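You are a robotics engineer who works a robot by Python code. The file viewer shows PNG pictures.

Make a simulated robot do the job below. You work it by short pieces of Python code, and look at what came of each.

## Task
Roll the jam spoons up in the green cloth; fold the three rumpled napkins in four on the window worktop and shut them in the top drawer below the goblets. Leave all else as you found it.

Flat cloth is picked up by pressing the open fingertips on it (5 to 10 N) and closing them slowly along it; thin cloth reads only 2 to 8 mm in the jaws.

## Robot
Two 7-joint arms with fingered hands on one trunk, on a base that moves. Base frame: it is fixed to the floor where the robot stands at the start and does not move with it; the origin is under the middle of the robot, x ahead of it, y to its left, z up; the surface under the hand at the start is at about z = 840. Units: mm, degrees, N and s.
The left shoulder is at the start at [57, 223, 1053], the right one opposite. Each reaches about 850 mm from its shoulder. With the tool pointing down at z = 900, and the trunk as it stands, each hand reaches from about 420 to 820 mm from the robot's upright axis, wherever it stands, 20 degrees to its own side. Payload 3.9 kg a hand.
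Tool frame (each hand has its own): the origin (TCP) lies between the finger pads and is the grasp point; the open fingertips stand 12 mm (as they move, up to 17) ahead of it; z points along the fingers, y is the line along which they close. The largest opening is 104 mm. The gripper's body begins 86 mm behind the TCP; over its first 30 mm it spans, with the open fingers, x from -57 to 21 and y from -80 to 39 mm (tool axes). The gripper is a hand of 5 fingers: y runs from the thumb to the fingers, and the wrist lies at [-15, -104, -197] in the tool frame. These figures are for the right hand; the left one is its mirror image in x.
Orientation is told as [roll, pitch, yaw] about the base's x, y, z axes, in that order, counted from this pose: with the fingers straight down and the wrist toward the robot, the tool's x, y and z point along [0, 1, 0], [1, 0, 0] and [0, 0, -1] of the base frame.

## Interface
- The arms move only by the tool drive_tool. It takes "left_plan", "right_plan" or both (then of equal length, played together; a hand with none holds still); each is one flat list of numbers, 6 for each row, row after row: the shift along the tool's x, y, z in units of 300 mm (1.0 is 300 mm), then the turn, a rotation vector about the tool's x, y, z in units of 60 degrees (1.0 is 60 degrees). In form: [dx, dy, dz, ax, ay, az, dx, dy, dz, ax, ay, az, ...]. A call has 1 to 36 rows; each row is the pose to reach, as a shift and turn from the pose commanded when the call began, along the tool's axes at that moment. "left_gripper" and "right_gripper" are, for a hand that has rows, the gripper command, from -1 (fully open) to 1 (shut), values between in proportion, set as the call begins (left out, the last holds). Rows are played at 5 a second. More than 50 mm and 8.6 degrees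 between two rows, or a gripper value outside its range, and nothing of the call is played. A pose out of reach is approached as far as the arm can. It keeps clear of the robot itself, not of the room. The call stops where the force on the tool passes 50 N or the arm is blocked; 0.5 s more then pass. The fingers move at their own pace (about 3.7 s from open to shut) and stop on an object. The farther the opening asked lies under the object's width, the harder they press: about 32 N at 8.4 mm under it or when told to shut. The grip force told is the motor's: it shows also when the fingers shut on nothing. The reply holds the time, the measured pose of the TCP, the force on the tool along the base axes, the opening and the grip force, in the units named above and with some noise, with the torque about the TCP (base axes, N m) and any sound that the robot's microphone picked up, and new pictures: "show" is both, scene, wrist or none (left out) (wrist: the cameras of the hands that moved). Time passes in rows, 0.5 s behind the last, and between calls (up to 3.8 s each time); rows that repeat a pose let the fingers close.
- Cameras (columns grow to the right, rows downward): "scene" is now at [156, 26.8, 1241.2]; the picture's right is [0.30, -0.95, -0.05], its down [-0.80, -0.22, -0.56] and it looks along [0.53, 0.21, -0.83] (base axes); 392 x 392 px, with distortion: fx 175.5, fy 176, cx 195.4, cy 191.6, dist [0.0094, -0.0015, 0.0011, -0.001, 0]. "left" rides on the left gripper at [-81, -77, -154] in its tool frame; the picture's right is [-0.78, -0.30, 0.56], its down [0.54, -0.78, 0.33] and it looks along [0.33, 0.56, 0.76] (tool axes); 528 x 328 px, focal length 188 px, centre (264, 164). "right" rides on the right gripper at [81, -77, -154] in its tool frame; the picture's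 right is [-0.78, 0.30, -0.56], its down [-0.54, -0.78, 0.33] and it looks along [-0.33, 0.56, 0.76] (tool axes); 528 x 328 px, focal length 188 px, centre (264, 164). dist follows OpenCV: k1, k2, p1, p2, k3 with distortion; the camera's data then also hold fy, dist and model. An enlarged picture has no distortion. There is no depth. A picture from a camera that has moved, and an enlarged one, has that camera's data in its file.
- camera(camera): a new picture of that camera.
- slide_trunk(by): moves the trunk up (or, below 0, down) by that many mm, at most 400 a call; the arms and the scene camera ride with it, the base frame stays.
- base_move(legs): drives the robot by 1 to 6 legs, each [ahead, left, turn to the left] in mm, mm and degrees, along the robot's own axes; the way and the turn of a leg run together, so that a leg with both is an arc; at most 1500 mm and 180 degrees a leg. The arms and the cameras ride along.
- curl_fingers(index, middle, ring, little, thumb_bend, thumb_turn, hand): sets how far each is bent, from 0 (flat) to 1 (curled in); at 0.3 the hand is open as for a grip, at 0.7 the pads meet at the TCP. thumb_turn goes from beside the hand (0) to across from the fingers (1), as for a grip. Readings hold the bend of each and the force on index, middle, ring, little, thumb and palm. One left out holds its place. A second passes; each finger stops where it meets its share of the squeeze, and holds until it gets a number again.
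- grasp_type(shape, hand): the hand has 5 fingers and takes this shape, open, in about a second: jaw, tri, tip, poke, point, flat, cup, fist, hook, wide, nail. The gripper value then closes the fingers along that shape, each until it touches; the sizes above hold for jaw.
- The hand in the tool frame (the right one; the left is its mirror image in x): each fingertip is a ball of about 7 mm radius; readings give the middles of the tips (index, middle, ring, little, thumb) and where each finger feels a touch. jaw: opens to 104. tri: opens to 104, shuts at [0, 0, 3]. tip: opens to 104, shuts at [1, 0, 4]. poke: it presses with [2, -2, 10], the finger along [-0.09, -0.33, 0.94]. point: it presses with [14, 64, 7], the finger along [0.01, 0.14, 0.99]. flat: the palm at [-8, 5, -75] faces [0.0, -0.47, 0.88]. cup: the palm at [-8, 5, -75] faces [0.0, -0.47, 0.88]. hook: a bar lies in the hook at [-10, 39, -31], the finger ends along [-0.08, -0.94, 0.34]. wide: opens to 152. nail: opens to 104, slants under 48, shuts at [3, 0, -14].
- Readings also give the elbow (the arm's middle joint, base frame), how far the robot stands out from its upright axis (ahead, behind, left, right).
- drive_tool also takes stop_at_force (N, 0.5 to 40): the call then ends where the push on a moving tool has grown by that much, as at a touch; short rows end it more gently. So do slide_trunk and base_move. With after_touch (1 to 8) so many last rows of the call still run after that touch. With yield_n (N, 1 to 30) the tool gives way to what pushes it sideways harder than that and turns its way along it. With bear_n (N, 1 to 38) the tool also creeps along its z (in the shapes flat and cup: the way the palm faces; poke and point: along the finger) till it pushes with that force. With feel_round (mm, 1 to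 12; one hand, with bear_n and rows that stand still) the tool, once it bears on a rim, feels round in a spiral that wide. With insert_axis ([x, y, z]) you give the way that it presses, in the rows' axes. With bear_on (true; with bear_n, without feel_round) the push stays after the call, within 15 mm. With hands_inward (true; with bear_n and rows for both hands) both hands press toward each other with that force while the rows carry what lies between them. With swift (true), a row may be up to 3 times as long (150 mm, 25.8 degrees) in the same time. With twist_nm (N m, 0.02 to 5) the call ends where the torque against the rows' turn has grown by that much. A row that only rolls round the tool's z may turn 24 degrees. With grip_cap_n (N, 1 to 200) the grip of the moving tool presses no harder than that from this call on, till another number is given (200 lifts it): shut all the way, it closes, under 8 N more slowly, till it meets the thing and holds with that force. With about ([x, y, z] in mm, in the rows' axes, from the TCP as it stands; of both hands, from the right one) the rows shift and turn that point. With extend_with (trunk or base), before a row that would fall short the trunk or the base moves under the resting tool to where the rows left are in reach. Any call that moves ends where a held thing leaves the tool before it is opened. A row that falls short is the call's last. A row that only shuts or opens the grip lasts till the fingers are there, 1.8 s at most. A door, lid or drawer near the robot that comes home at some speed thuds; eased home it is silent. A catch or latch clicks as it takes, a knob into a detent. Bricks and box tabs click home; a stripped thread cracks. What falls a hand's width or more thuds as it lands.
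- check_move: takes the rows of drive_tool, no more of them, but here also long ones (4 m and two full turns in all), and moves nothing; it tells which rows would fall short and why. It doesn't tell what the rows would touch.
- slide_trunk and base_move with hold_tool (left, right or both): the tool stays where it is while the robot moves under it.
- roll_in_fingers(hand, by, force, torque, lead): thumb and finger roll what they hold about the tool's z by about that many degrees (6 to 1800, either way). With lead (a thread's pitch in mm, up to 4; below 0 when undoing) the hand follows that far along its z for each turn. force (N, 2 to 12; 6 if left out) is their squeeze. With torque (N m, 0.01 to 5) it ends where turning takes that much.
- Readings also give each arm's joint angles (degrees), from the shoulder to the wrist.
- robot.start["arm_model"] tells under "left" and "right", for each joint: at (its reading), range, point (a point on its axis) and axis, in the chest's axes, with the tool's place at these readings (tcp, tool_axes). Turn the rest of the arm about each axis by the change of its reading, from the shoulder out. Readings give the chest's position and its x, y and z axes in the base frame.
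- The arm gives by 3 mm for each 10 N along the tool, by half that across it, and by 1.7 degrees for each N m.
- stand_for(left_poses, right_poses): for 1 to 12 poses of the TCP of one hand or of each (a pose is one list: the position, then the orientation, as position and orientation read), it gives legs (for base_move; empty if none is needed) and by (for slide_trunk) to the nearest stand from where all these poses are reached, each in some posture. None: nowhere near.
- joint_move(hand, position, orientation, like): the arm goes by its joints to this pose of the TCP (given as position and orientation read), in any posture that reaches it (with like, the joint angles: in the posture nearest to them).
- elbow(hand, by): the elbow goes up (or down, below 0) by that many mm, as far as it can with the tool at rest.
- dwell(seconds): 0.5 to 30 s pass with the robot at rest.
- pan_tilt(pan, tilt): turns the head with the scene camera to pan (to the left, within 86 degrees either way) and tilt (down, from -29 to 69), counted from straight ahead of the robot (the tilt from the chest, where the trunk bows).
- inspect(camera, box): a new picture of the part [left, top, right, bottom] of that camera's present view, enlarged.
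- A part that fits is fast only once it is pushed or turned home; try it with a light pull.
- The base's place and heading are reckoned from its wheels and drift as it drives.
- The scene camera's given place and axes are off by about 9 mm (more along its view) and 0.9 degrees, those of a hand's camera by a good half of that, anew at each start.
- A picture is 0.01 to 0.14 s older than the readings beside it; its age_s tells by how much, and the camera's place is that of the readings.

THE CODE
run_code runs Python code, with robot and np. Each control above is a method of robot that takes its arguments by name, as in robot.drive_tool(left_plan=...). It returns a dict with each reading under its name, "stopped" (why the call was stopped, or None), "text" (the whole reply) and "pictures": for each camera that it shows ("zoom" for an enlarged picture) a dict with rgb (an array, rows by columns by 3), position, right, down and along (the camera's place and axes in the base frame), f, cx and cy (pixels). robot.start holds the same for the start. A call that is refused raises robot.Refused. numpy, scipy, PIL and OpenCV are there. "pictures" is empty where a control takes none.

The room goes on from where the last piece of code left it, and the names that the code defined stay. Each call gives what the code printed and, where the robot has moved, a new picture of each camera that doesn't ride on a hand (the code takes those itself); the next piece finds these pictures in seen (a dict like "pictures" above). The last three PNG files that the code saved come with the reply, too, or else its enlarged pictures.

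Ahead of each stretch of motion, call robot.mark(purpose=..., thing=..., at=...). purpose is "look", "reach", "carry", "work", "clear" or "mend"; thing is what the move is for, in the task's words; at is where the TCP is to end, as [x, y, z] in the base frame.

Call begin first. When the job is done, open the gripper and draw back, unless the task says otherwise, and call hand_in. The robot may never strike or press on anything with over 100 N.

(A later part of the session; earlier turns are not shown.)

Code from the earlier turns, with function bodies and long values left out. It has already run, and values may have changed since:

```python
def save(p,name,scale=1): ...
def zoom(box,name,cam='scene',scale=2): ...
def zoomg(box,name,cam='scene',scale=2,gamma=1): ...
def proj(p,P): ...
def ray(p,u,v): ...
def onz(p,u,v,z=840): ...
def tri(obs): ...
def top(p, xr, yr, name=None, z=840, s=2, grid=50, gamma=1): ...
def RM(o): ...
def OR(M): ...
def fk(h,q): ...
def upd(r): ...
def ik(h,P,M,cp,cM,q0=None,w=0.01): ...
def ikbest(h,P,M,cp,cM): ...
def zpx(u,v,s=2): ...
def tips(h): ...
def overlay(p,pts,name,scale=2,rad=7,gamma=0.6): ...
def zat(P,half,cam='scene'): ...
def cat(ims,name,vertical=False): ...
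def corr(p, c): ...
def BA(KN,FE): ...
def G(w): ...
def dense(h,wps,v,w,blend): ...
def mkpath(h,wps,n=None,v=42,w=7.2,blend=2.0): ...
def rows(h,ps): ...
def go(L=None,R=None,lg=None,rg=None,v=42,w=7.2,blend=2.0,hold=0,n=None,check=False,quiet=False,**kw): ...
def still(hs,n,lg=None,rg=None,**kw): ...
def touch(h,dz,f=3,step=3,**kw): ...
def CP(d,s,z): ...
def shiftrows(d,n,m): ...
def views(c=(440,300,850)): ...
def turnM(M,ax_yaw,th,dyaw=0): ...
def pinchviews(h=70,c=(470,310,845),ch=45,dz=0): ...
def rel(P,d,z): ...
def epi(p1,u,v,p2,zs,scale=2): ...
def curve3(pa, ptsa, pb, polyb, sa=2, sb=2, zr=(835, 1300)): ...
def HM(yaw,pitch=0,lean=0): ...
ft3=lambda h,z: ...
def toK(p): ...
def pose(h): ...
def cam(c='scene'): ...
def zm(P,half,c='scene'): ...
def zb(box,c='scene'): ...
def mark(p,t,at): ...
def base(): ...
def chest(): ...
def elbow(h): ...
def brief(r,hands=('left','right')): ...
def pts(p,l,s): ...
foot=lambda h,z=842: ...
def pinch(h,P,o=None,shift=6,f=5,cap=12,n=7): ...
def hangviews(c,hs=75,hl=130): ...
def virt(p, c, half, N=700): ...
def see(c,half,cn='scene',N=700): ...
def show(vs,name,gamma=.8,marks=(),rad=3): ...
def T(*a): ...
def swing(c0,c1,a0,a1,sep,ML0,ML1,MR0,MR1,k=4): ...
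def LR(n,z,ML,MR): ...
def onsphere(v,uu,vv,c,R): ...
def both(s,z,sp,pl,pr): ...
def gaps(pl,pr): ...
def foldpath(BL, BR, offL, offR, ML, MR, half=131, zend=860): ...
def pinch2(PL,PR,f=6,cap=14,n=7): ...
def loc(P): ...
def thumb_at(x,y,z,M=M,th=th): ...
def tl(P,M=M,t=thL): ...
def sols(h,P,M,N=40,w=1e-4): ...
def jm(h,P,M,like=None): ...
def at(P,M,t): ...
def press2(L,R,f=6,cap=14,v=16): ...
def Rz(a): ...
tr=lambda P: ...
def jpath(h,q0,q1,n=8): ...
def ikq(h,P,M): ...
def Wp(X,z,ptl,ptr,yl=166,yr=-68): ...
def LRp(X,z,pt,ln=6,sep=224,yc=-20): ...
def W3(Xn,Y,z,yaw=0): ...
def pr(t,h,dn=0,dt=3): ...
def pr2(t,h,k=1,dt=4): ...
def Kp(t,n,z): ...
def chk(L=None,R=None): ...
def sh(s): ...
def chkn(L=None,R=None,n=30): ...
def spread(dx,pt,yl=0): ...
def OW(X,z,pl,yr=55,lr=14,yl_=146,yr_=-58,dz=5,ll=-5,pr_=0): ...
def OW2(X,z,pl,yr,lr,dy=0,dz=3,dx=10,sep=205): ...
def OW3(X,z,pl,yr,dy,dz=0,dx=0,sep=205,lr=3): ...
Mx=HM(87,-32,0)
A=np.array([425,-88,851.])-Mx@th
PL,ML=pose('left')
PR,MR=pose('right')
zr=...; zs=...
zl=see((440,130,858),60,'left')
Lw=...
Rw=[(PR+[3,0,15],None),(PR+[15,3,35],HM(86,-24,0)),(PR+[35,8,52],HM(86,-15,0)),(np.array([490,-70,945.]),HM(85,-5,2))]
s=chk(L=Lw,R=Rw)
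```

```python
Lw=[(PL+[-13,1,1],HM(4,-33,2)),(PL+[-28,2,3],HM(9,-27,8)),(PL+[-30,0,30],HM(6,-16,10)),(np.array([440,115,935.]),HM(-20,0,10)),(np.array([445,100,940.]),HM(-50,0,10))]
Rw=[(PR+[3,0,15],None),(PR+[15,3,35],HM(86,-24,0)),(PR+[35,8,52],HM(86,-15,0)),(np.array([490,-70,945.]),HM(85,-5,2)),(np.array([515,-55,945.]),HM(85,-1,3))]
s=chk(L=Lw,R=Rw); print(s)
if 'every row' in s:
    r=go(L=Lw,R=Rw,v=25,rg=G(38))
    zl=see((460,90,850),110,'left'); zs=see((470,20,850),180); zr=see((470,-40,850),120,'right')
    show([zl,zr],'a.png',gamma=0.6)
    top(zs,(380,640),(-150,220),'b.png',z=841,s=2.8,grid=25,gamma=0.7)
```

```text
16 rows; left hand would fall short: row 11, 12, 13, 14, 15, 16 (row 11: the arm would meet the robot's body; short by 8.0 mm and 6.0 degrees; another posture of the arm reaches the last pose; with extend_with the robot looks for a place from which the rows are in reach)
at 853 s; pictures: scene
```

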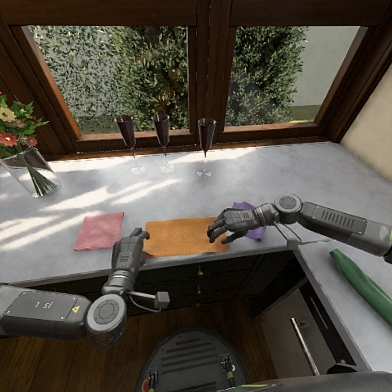

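```python
base_L=[(PL+[-13,1,1],HM(4,-33,2)),(PL+[-28,2,3],HM(9,-27,8)),(PL+[-28,0,28],HM(8,-22,8))]
opts=[[(np.array([460,115,930.]),HM(-15,-10,4)),(np.array([460,90,940.]),HM(-55,0,6))],
      [(np.array([470,110,925.]),HM(-20,-15,0)),(np.array([455,80,940.]),HM(-60,-3,5))],
      [(np.array([450,100,920.]),HM(-15,-15,0)),(np.array([450,70,935.]),HM(-60,-3,5))]]
Rw[-1]=(np.array([530,-50,945.]),HM(85,-1,3))
for o in opts:
    s=chk(L=base_L+o,R=Rw); print(sh(s))
    if 'every row' in s: break
if 'every row' in s:
    r=go(L=base_L+o,R=Rw,v=25,rg=G(38))
    zl=see((460,90,850),110,'left'); zs=see((470,20,850),180); zr=see((470,-40,850),120,'right')
    show([zl,zr],'a.png',gamma=0.6)
    top(zs,(380,640),(-150,220),'b.png',z=841,s=2.8,grid=25,gamma=0.7)
```

```text
OK
t 856.9 stopped: None
  left [460.56  90.49 940.1 ] [  6.2   0.2 -55.3] F [-0.56 -1.03  0.1 ] w 27.5 gf 0.1 gap 42.9 elbow [297. 402. 966.]
  right [530.38 -50.02 944.9 ] [ 2.9 -0.9 85.2] F [-0.04 -0.3   0.4 ] w 36.2 gf 0.1 gap 53.8 elbow [ 333. -376. 1132.]
at 857 s; pictures: scene, a.png, b.png
```

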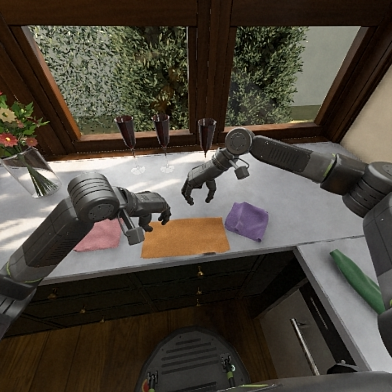

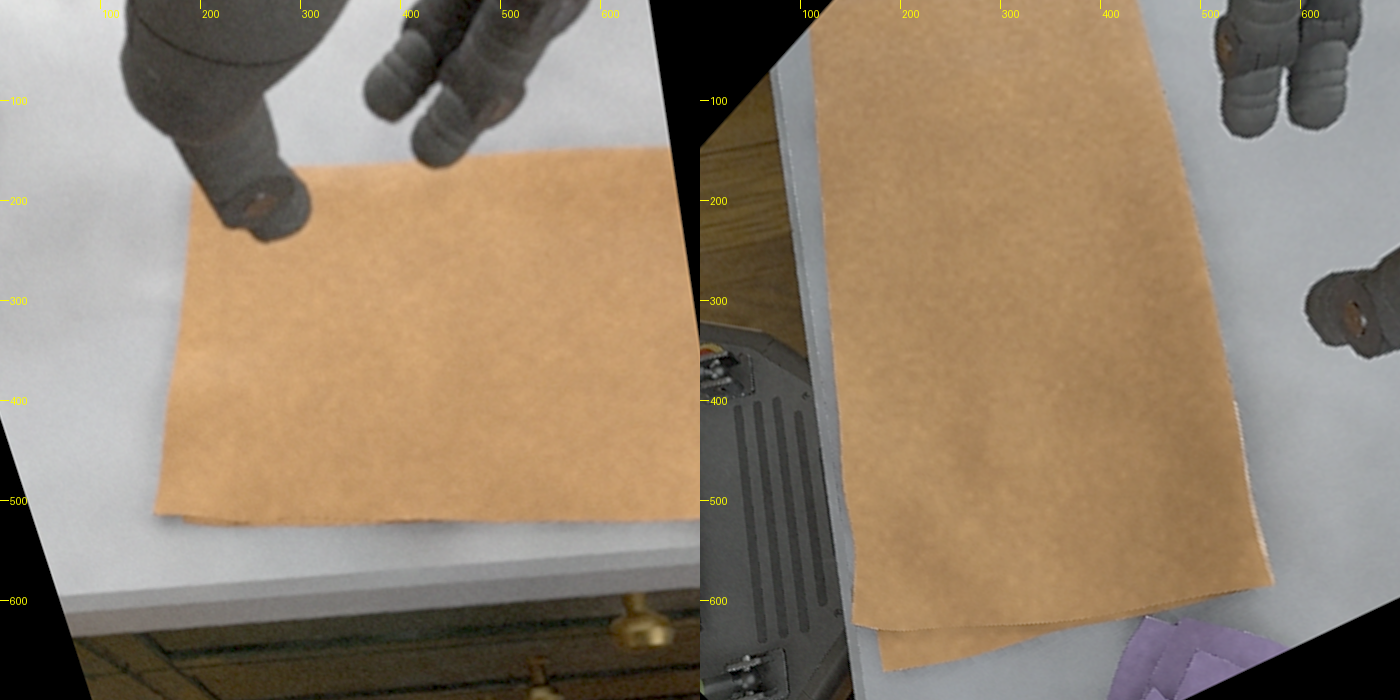

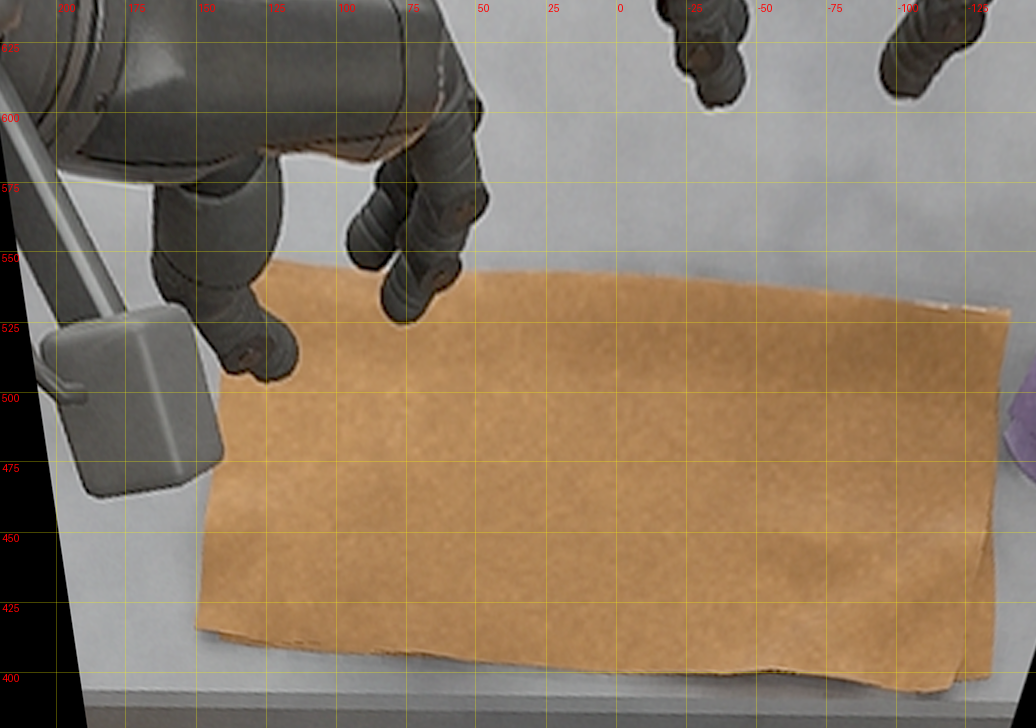

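```python
print(onz(zr,153,624,843),onz(zr,184,671,841),onz(zr,573,585,848))
print(onz(zl,155,514,843),onz(zl,183,521,841),onz(zl,193,172,848))
a=-4.5; ML=HM(a-90,0,11); MR=HM(a+90,1,3)
PLn=np.array([436,8.,855]); PRn=np.array([522,1.,855])
Lw=[(PLn+[0,10,50],HM(-85,0,11)),(PLn+[0,0,24],ML)]; Rw=[(PRn+[4,-10,50],MR),(PRn+[0,0,24],MR)]
mark('reach','orange napkin',PLn)
s=chk(L=Lw+[(PLn,ML)],R=Rw+[(PRn,MR)]); print(s)
for Yl in(180,-70):
    print(chkn(L=Lw+[(PLn,ML),(np.array([450,Yl,985.]),HM(-90,0,11)),(np.array([450,-70 if Yl>0 else 150,861.]),HM(-90,0,11))],R=Rw+[(PRn,MR),(np.array([536,Yl,985.]),HM(90,0,3)),(np.array([536,-70 if Yl>0 else 150,861.]),HM(90,0,3))]))
```

```text
[ 389.01 -111.74  843.  ] [ 395.77 -127.61  841.  ] [ 519.95 -131.46  848.  ]
[414.05 151.1  843.  ] [411.89 143.28 841.  ] [538.5  139.44 848.  ]
8 rows; every row is in reach
30 rows; every row is in reach
30 rows; every row is in reach
at 857 s; pictures: scene
```

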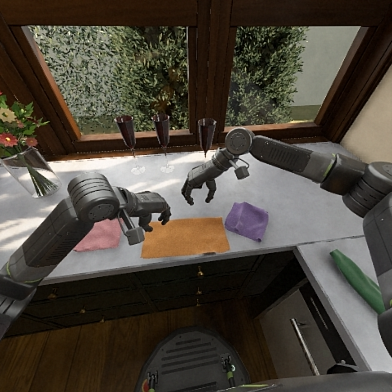

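```python
PLn=np.array([434,10.5,855]); PRn=np.array([519.5,4.,854.5])
Lw=[(PLn+[0,10,50],HM(-85,0,11)),(PLn+[0,0,20],ML)]; Rw=[(PRn+[4,-10,50],MR),(PRn+[0,0,20],MR)]
r=go(L=Lw,R=Rw,lg=G(38),rg=G(38),quiet=True)
r=go(L=[(PLn,ML)],R=[(PRn,MR)],v=16,quiet=True)
r=robot.drive_tool(left_plan=[0.]*24,right_plan=[0.]*24,bear_n=8); brief(r)
print(np.round(tips('left'),1)[[0,1,4]],np.round(tips('right'),1)[[0,1,4]])
r=robot.drive_tool(left_plan=[0.]*54,right_plan=[0.]*54,left_gripper=1,right_gripper=1,bear_n=8,grip_cap_n=14); brief(r)
zl=see((430,10,852),60,'left'); zs=see((465,5,850),170); zr=see((500,5,850),90,'right')
show([zl,zr],'a.png',gamma=0.6)
top(zs,(380,640),(-150,220),'b.png',z=841,s=2.8,grid=25,gamma=0.7)
```

```text
t 861.6 stopped: None
  left [435.31   9.21 854.6 ] [ 11.2  -0.7 -94.8] F [-1.09 -1.25  8.2 ] w 38.3 gf 0.1 gap 52.6 elbow [293. 371. 942.]
  right [519.65   4.64 852.3 ] [ 2.7  0.5 85.7] F [ 0.21 -0.64  7.8 ] w 37.8 gf 0.1 gap 53.8 elbow [ 351. -336. 1091.]
  >> left_touch: [[-13.3, 26.5, 12.3], -, -, -, -]
[[425.1 -14.8 849.7]
 [442.8 -17.9 851.8]
 [438.1  36.1 851.7]] [[513.   30.9 848.5]
 [530.5  29.2 848.1]
 [516.7 -22.7 849.7]]
t 865.8 stopped: None
  left [436.39   8.95 854.2 ] [ 11.3  -0.3 -94.6] F [ 1.68 -2.98  8.1 ] w 0.0 gf 14.0 gap 16.9 elbow [294. 370. 943.]
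  right [519.23   4.5  852.6 ] [ 2.9  0.7 85.6] F [-0.27  0.24  8.  ] w 0.0 gf 14.4 gap 16.2 elbow [ 351. -336. 1091.]
at 866 s; pictures: scene, a.png, b.png
```

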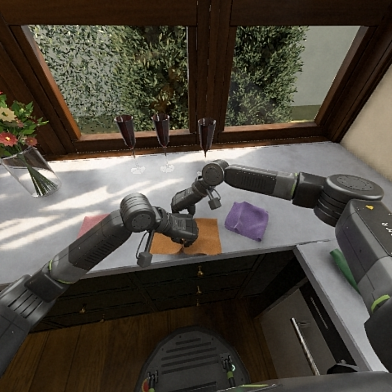

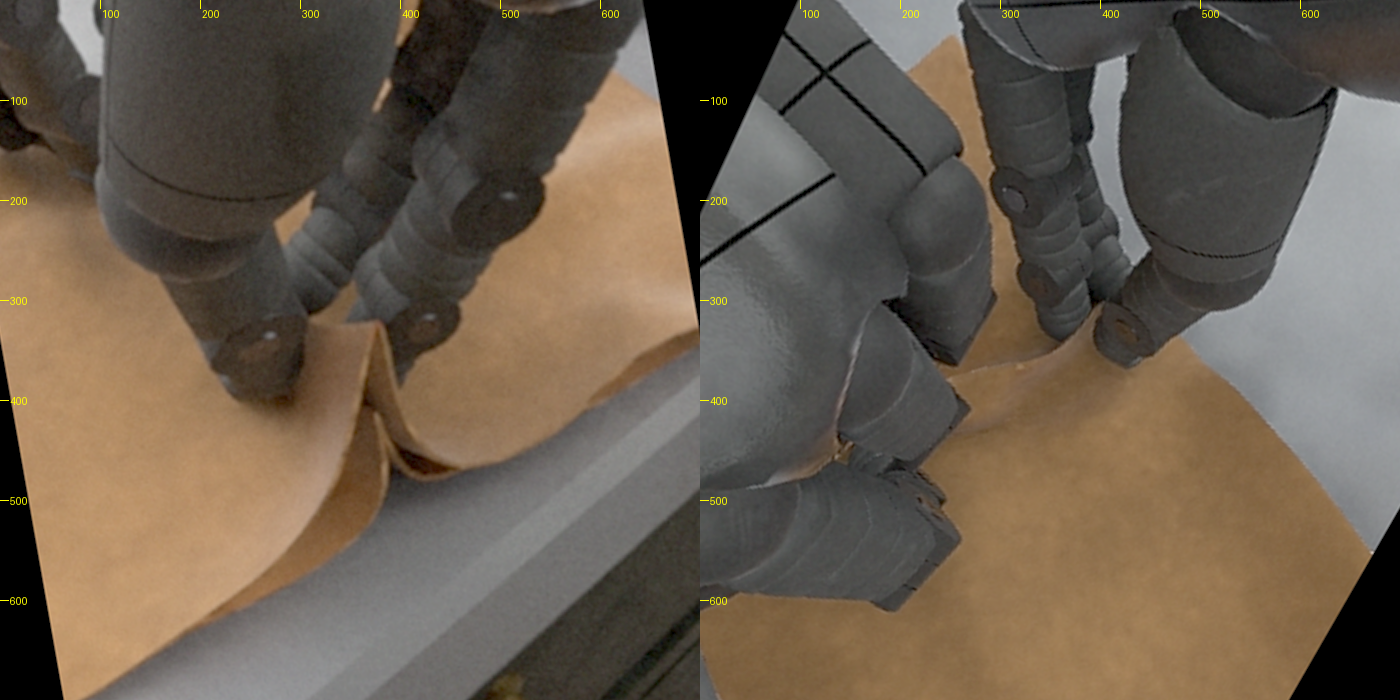

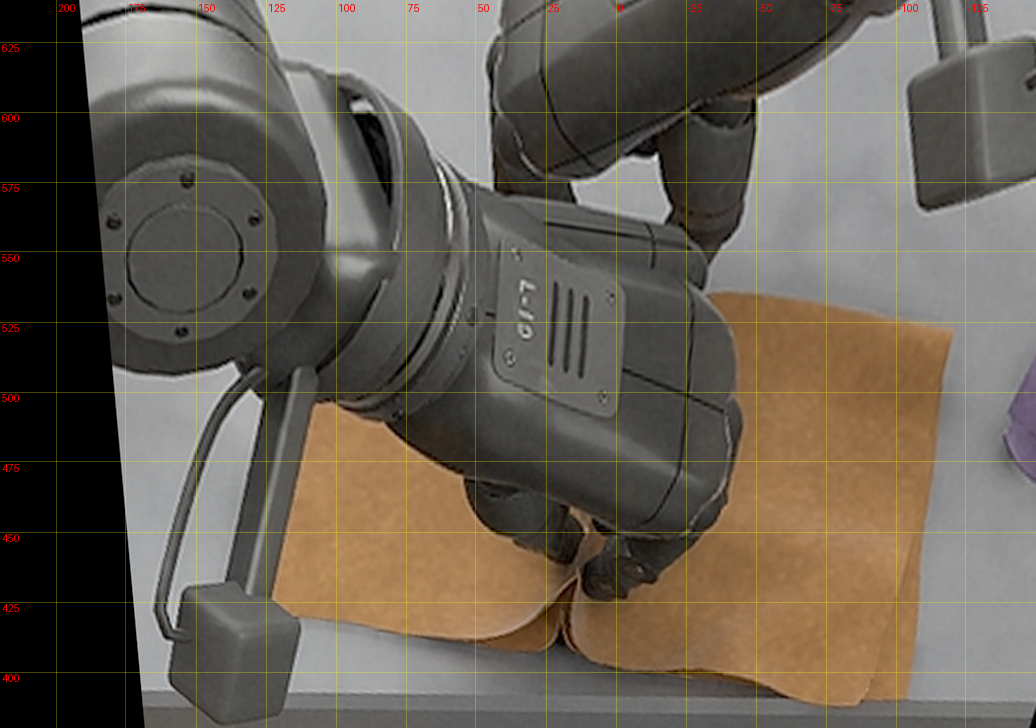

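```python
PL,ML=pose('left'); PR,MR=pose('right')
def NF(X,Y,z,a=0,d=83):
    u=np.array([np.cos(np.radians(a)),np.sin(np.radians(a)),0])
    return (np.array([X,Y,z+1.5]),HM(a-90,0,11)),(np.array([X,Y,z*1.])+u*d,HM(a+90,1,3))
W=[NF(437,9,880,-3.5),NF(448,14,960,-2),NF(462,40,1000,0)]
Lw=[w[0] for w in W]; Rw=[w[1] for w in W]
mark('work','orange napkin',Lw[-1][0])
s=chk(L=Lw,R=Rw); print(s)
if 'every row' in s:
    r=go(L=Lw,R=Rw,v=22)
    zl=see((490,40,920),110,'left'); zs=see((490,40,920),110); zr=see((490,40,920),110,'right')
    show([zl,zr],'a.png',gamma=0.6); show([zs],'b.png',gamma=0.6)
```

```text
6 rows; every row is in reach
t 868.9 stopped: None
  left [461.72  41.5  997.2 ] [ 11.   0. -90.] F [ 0.33 -1.87  0.3 ] w 0.0 gf 14.6 gap 17.3 elbow [ 345.  371. 1014.]
  right [544.92  39.52 995.8 ] [ 3.2  1.  89.7] F [-0.59  0.09  0.2 ] w 0.0 gf 13.7 gap 16.2 elbow [ 377. -294. 1158.]
at 869 s; pictures: scene, a.png, b.png
```

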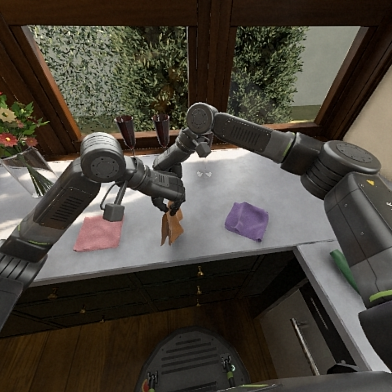

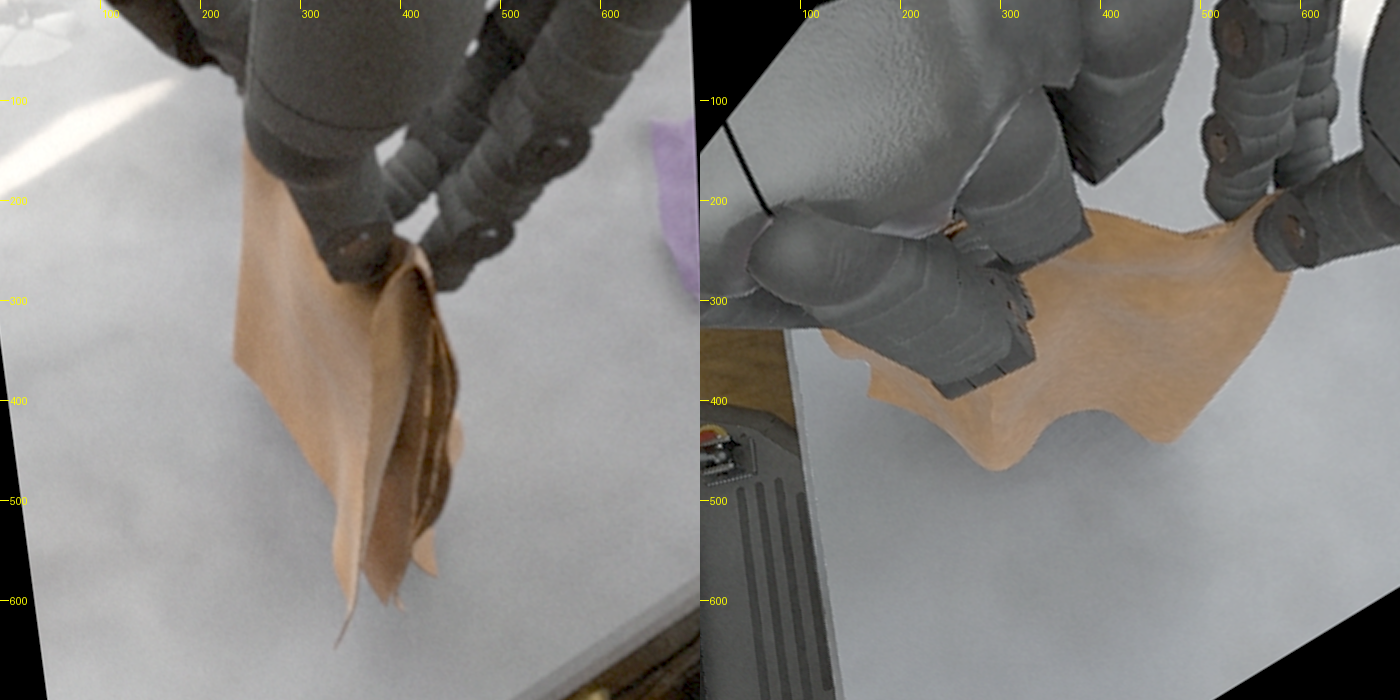

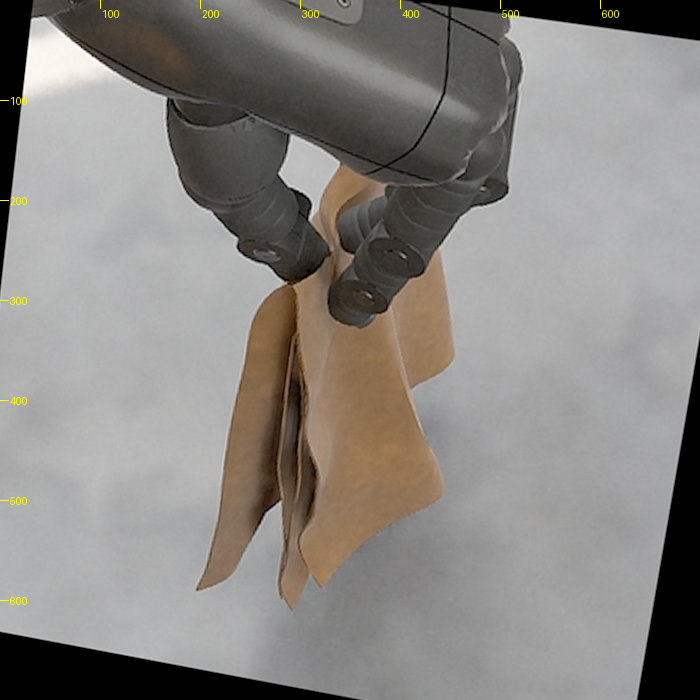

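```python
print(T((zs,197,590),(zl,335,648)),T((zs,320,586),(zl,437,577)))
W=[NF(462,-70,995),NF(462,-92,980),NF(462,-82,966),NF(462,-20,956)]
Lw=[w[0] for w in W]; Rw=[w[1] for w in W]
W2=[NF(462,30,942),NF(462,95,905),NF(462,138,874),NF(462,150,862)]
mark('work','orange napkin',W2[-1][0][0])
s=chk(L=Lw+[w[0] for w in W2],R=Rw+[w[1] for w in W2]); print(s)
if 'every row' in s:
    r=go(L=Lw,R=Rw,v=20)
    zl=see((480,-45,890),100,'left'); zs=see((480,-45,890),100); zr=see((490,-45,890),100,'right')
    show([zs,zl],'a.png',gamma=0.6); show([zr],'b.png',gamma=0.6)
```

```text
(array([424.65,  84.51, 878.33]), array([0.5, 0.5])) (array([427.03,  46.32, 879.61]), array([0.8, 0.8]))
12 rows; every row is in reach
t 873.2 stopped: None
  left [461.67 -21.07 957.2 ] [ 11.   0. -90.] F [ 0.28 -1.56  0.3 ] w 0.0 gf 14.2 gap 17.3 elbow [350. 329. 999.]
  right [545.09 -20.25 956.3 ] [ 2.8  1.  90.2] F [-0.69  0.1   0.2 ] w 0.0 gf 13.9 gap 16.2 elbow [ 357. -338. 1138.]
at 873 s; pictures: scene, a.png, b.png
```

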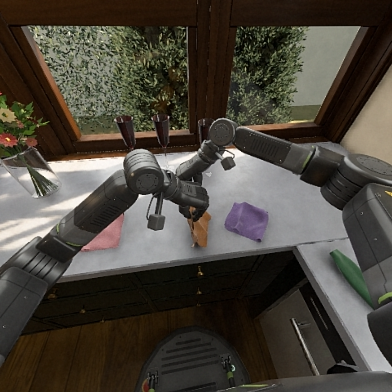

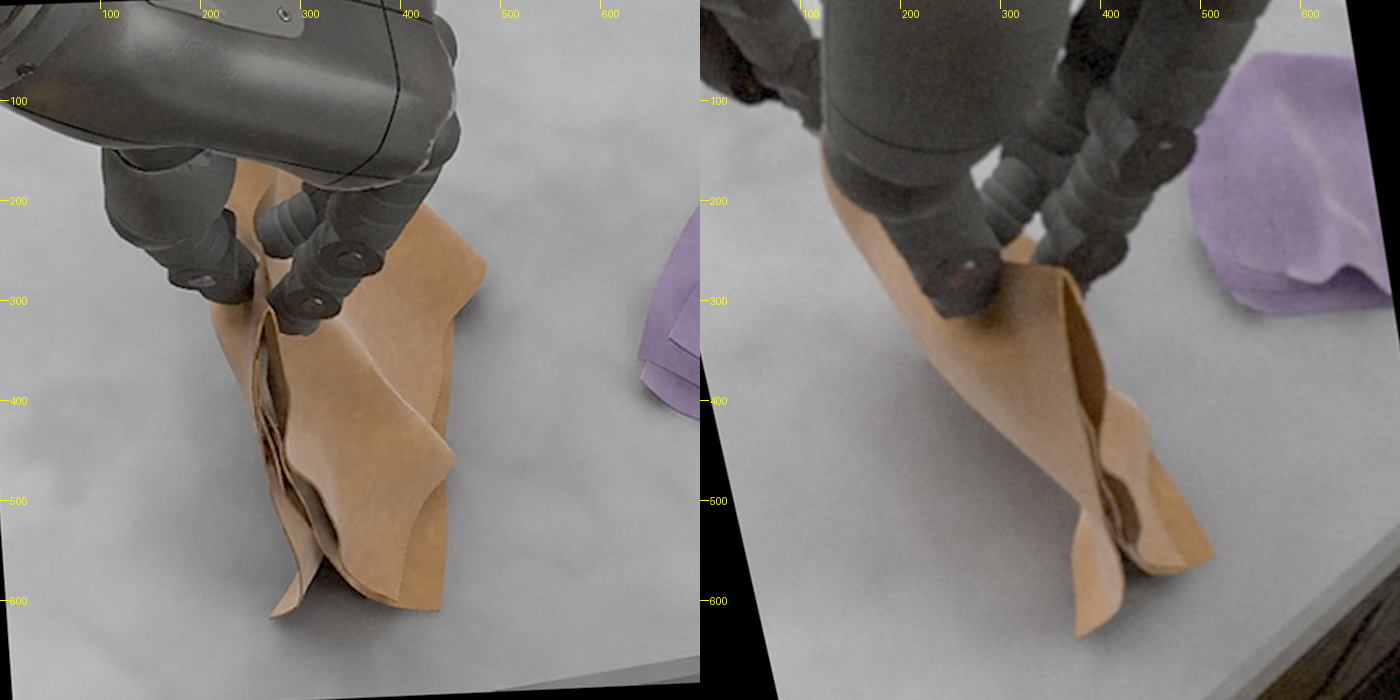

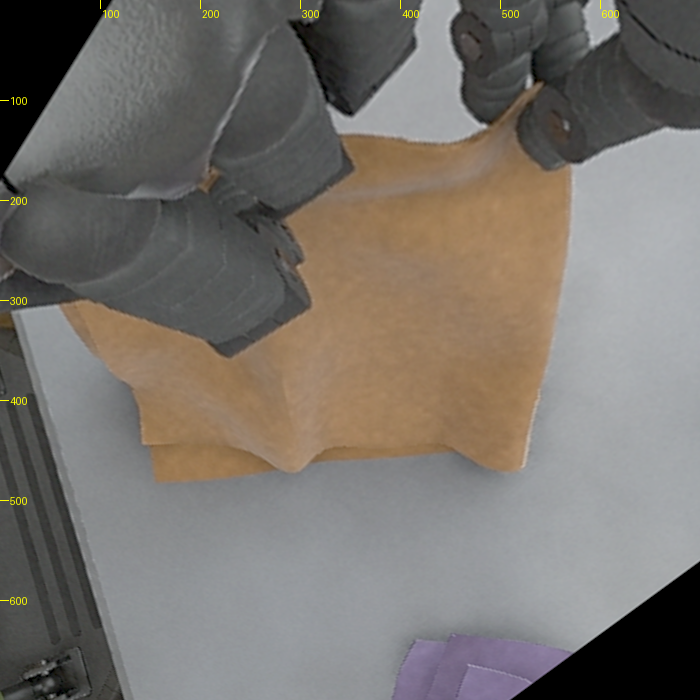

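```python
W=[NF(450,-22,978),NF(385,-40,982),NF(378,-40,966),NF(378,10,950),NF(378,70,918),NF(380,112,884)]
Lw=[w[0] for w in W]; Rw=[w[1] for w in W]
mark('mend','orange napkin',Lw[-1][0])
s=chk(L=Lw+[NF(455,150,864)[0]],R=Rw+[NF(455,150,864)[1]]); print(s)
if 'every row' in s:
    r=go(L=Lw,R=Rw,v=22)
    zl=see((390,50,860),110,'left'); zs=see((400,50,860),120); zr=see((410,40,860),110,'right')
    show([zs,zl],'a.png',gamma=0.6); show([zr],'b.png',gamma=0.6)
```

```text
11 rows; every row is in reach
t 877.5 stopped: None
  left [379.88 112.31 886.1 ] [ 11.   -0.1 -90. ] F [-0.15 -1.7   0.3 ] w 0.0 gf 14.4 gap 17.3 elbow [239. 471. 968.]
  right [462.2  111.88 883.5 ] [ 3.   1.1 90.2] F [-0.41 -0.04  0.3 ] w 0.0 gf 14.4 gap 14.4 elbow [ 379. -272. 1104.]
at 878 s; pictures: scene, a.png, b.png
```

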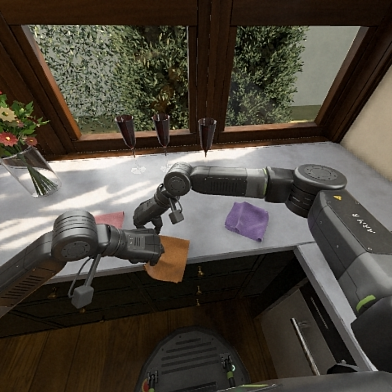

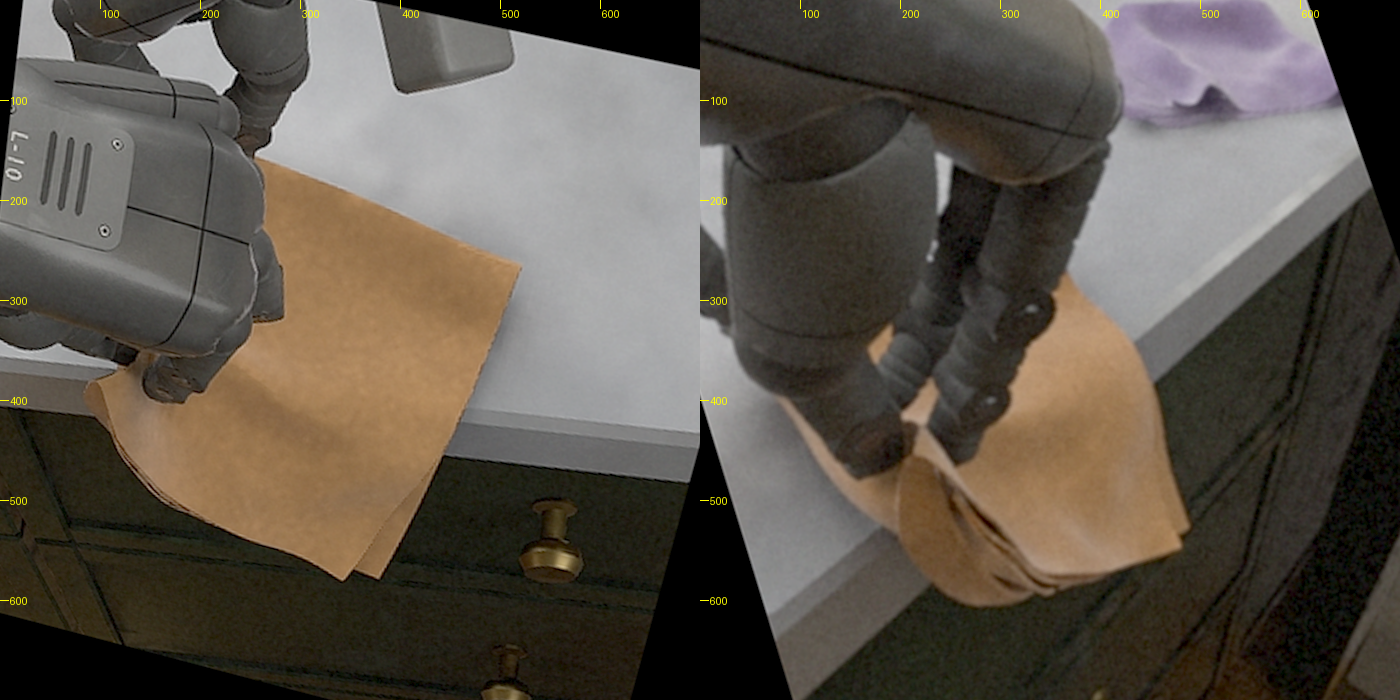

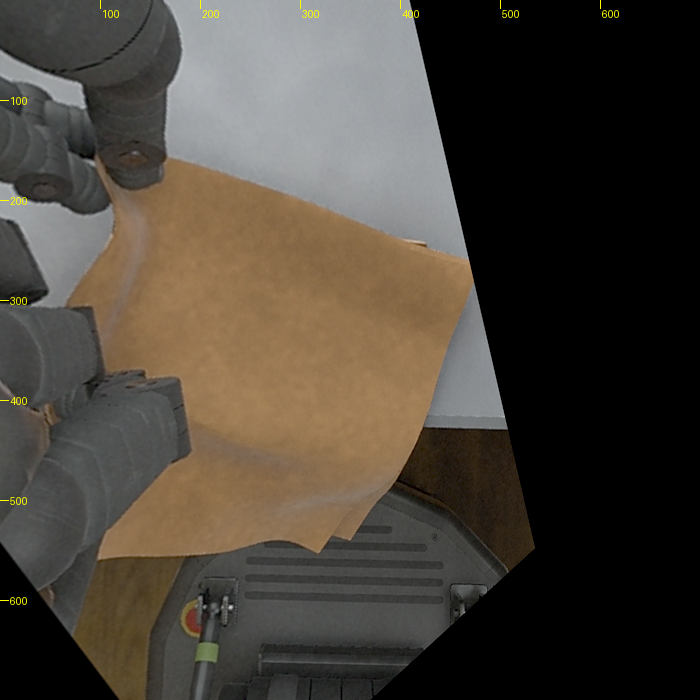

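```python
W=[NF(420,128,876,-3),NF(462,142,866,-5),NF(468,152,860,-5)]
Lw=[w[0] for w in W]; Rw=[w[1] for w in W]
mark('work','orange napkin',Lw[-1][0])
s=chk(L=Lw,R=Rw); print(s)
if 'every row' in s:
    r=go(L=Lw,R=Rw,v=18)
    zl=see((470,90,850),100,'left'); zs=see((480,85,850),120); zr=see((490,70,850),110,'right')
    show([zl,zr],'a.png',gamma=0.6)
    top(zs,(380,620),(-30,210),'b.png',z=842,s=3.5,grid=25,gamma=0.7)
```

```text
5 rows; every row is in reach
t 879.6 stopped: None
  left [467.06 152.3  862.3 ] [ 11.1   0.  -94.8] F [ 0.78 -2.24  1.3 ] w 0.0 gf 14.1 gap 17.3 elbow [250. 470. 980.]
  right [550.7 144.4 860.6] [ 2.8  1.1 85. ] F [-1.4   0.11  0.9 ] w 0.0 gf 14.1 gap 15.6 elbow [ 388. -203. 1089.]
at 880 s; pictures: scene, a.png, b.png
```

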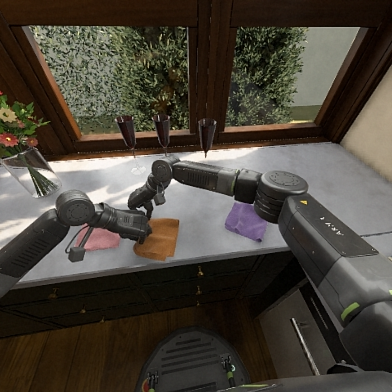

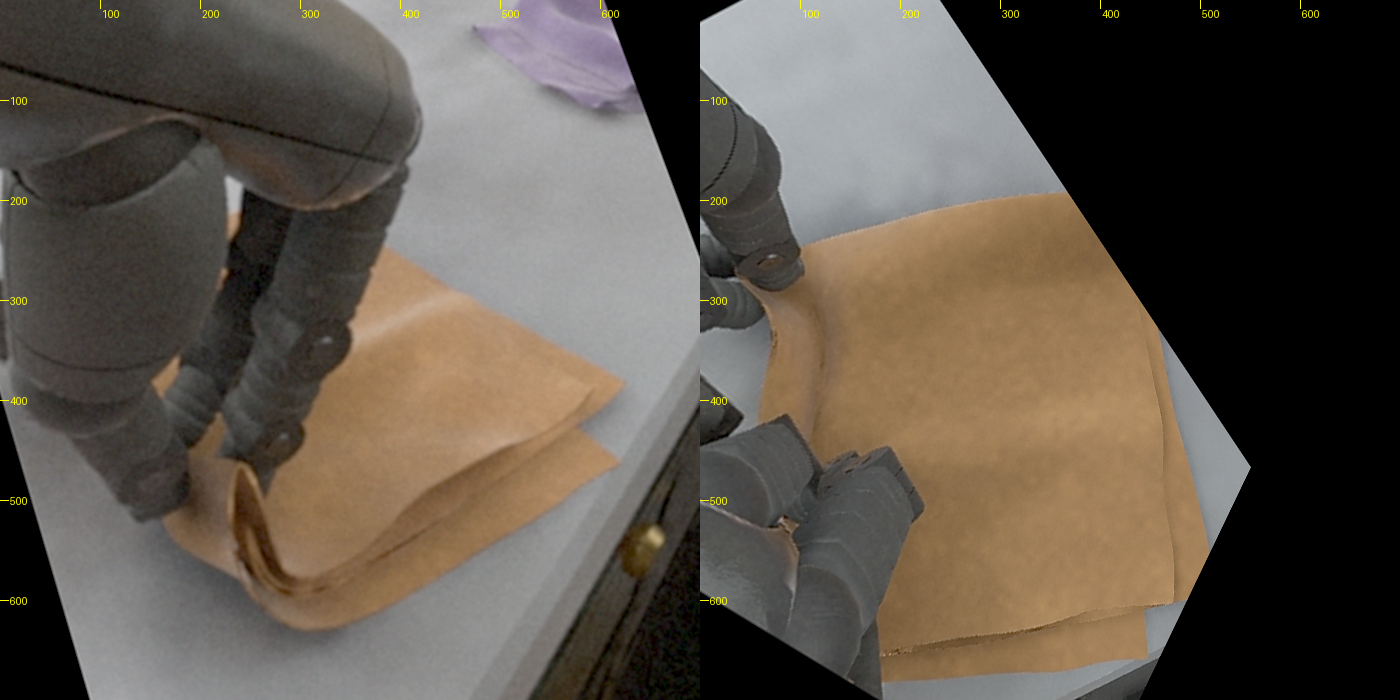

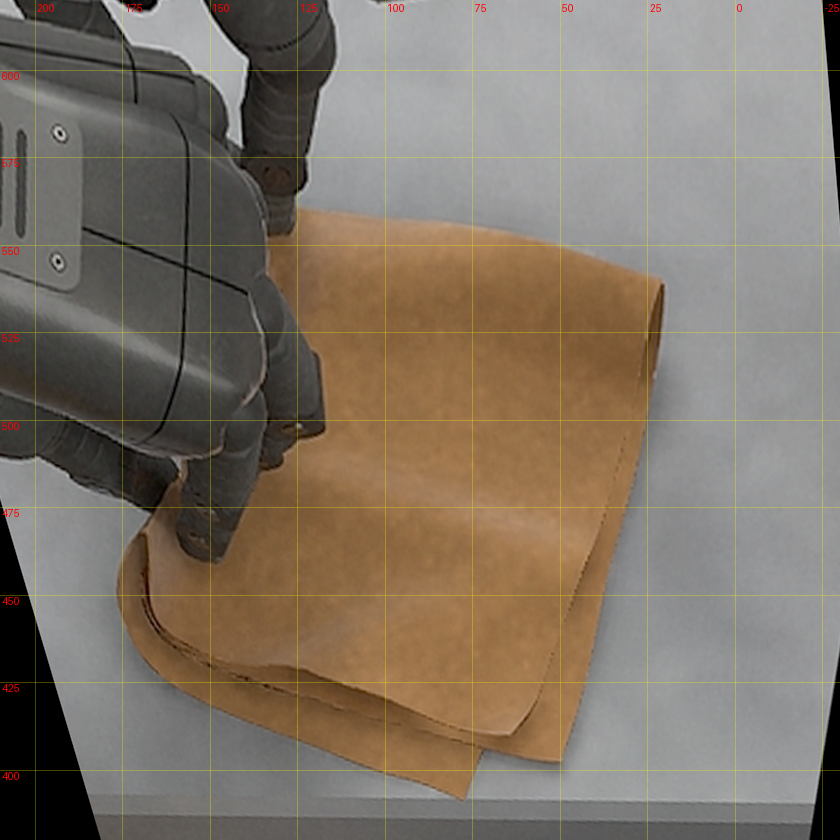

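```python
a=NF(486,156,860,-10)
r=go(L=[a[0]],R=[a[1]],v=12,quiet=True)
PL,ML=pose('left'); PR,MR=pose('right')
u=np.array([np.sin(np.radians(10)),np.cos(np.radians(10)),0])
mark('clear','orange napkin',PL+[0,10,80])
r=go(L=[(PL+u*10+[0,0,0.5],None)],R=[(PR+u*10+[0,0,1],None)],lg=G(18),rg=G(18),n=4,quiet=True)
PL,ML=pose('left'); PR,MR=pose('right')
r=go(L=[(PL+u*10+[0,0,8],None),(PL+u*22+[0,0,30],None),(PL+u*45+[-10,0,90],None)],R=[(PR+u*10+[0,0,8],None),(PR+u*22+[0,0,30],None),(PR+[10,-10,95],None)],v=20)
zl=see((490,110,850),110,'left'); zs=see((490,100,850),120); zr=see((500,100,850),110,'right')
show([zl,zr],'a.png',gamma=0.6)
top(zs,(380,620),(-20,220),'b.png',z=842,s=3.5,grid=25,gamma=0.7)
```

```text
t 884.1 stopped: None
  left [485.19 211.39 951.2 ] [  10.6    0.3 -100. ] F [-0.6  -1.33  0.4 ] w 20.0 gf 0.0 gap 35.3 elbow [ 267.  491. 1026.]
  right [580.16 141.26 955.4 ] [ 3.1  1.  80. ] F [ 0.27 -0.24  0.2 ] w 17.6 gf 0.0 gap 33.7 elbow [ 396. -200. 1143.]
at 884 s; pictures: scene, a.png, b.png
```

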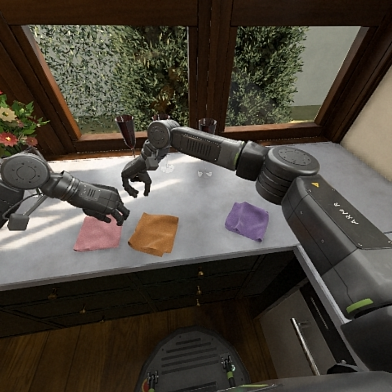

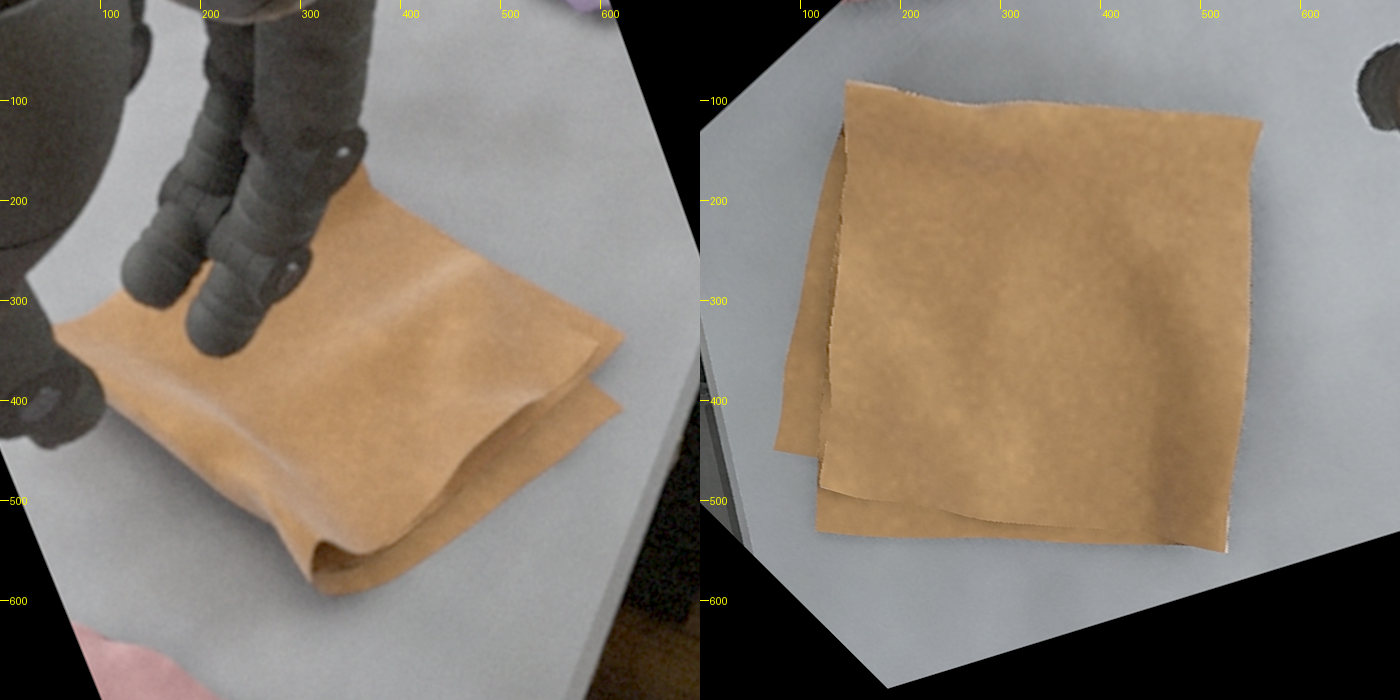

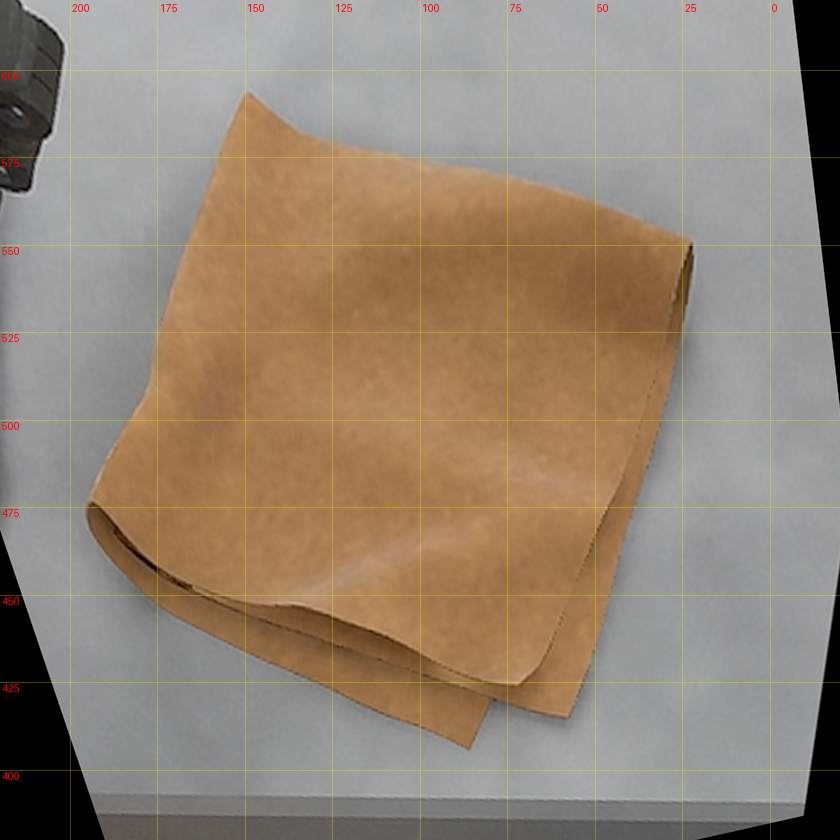

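```python
zs=see((420,60,620),480); 
zk=see((410,-38,690),90)
show([zs,zk],'a.png',gamma=0.5)
l=cam('left'); r_=cam('right')
show([l],'b.png',gamma=0.6); show([r_],'c.png',gamma=0.6)
print(zs['position'],base(),chest())
```

```text
[ 152.     24.03 1373.23] [46.51 41.15 -0.8 ] (array([  32.75,   41.76, 1161.9 ]), array([[ 1.  ,  0.01,  0.05],
       [-0.01,  1.  ,  0.  ],
       [-0.05, -0.  ,  1.  ]]))
at 884 s; pictures: a.png, b.png, c.png
```

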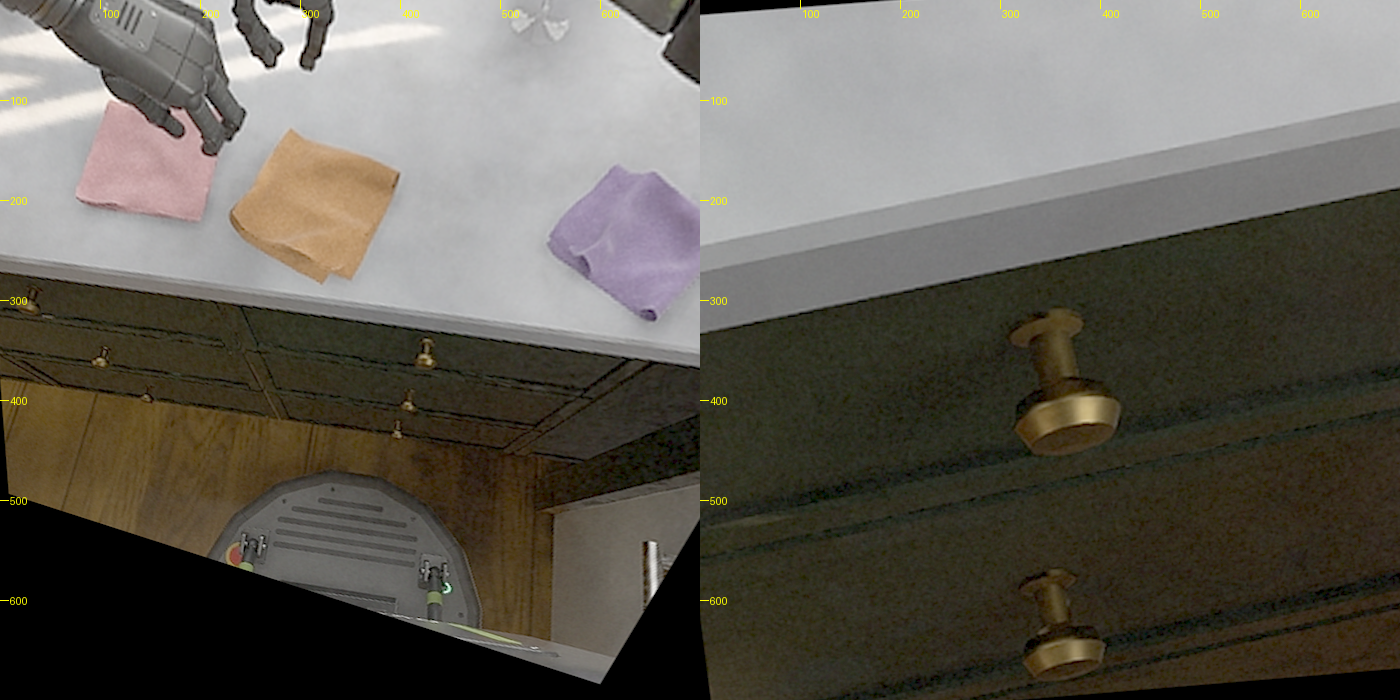

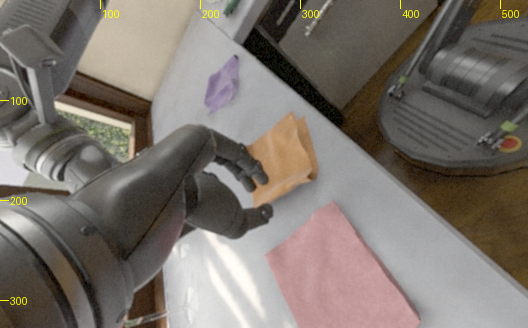

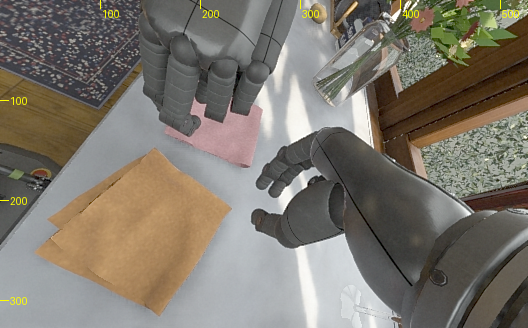

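```python
zk0=zk; zs0=zs
mark('reach','top drawer',[409,-38,690])
r=robot.base_move(legs=[[-205,95,0.8]]); brief(r); print(base())
zk=see((410,-38,690),70); zs=see((420,0,620),420)
show([zs,zk],'a.png',gamma=0.5)
```

```text
t 886.5 stopped: None
  left [279.26 310.54 951.  ] [ 10.7   0.2 -99.2] F [-0.7  -1.31  0.3 ] w 20.0 gf 0.1 gap 35.3 elbow [  57.  588. 1026.]
  right [375.41 242.86 955.1 ] [ 3.4  1.  80.8] F [ 0.25 -0.34  0.3 ] w 17.6 gf 0.1 gap 33.7 elbow [ 195.  -99. 1143.]
[-155.95  132.3     0.3 ]
at 887 s; pictures: scene, a.png
```

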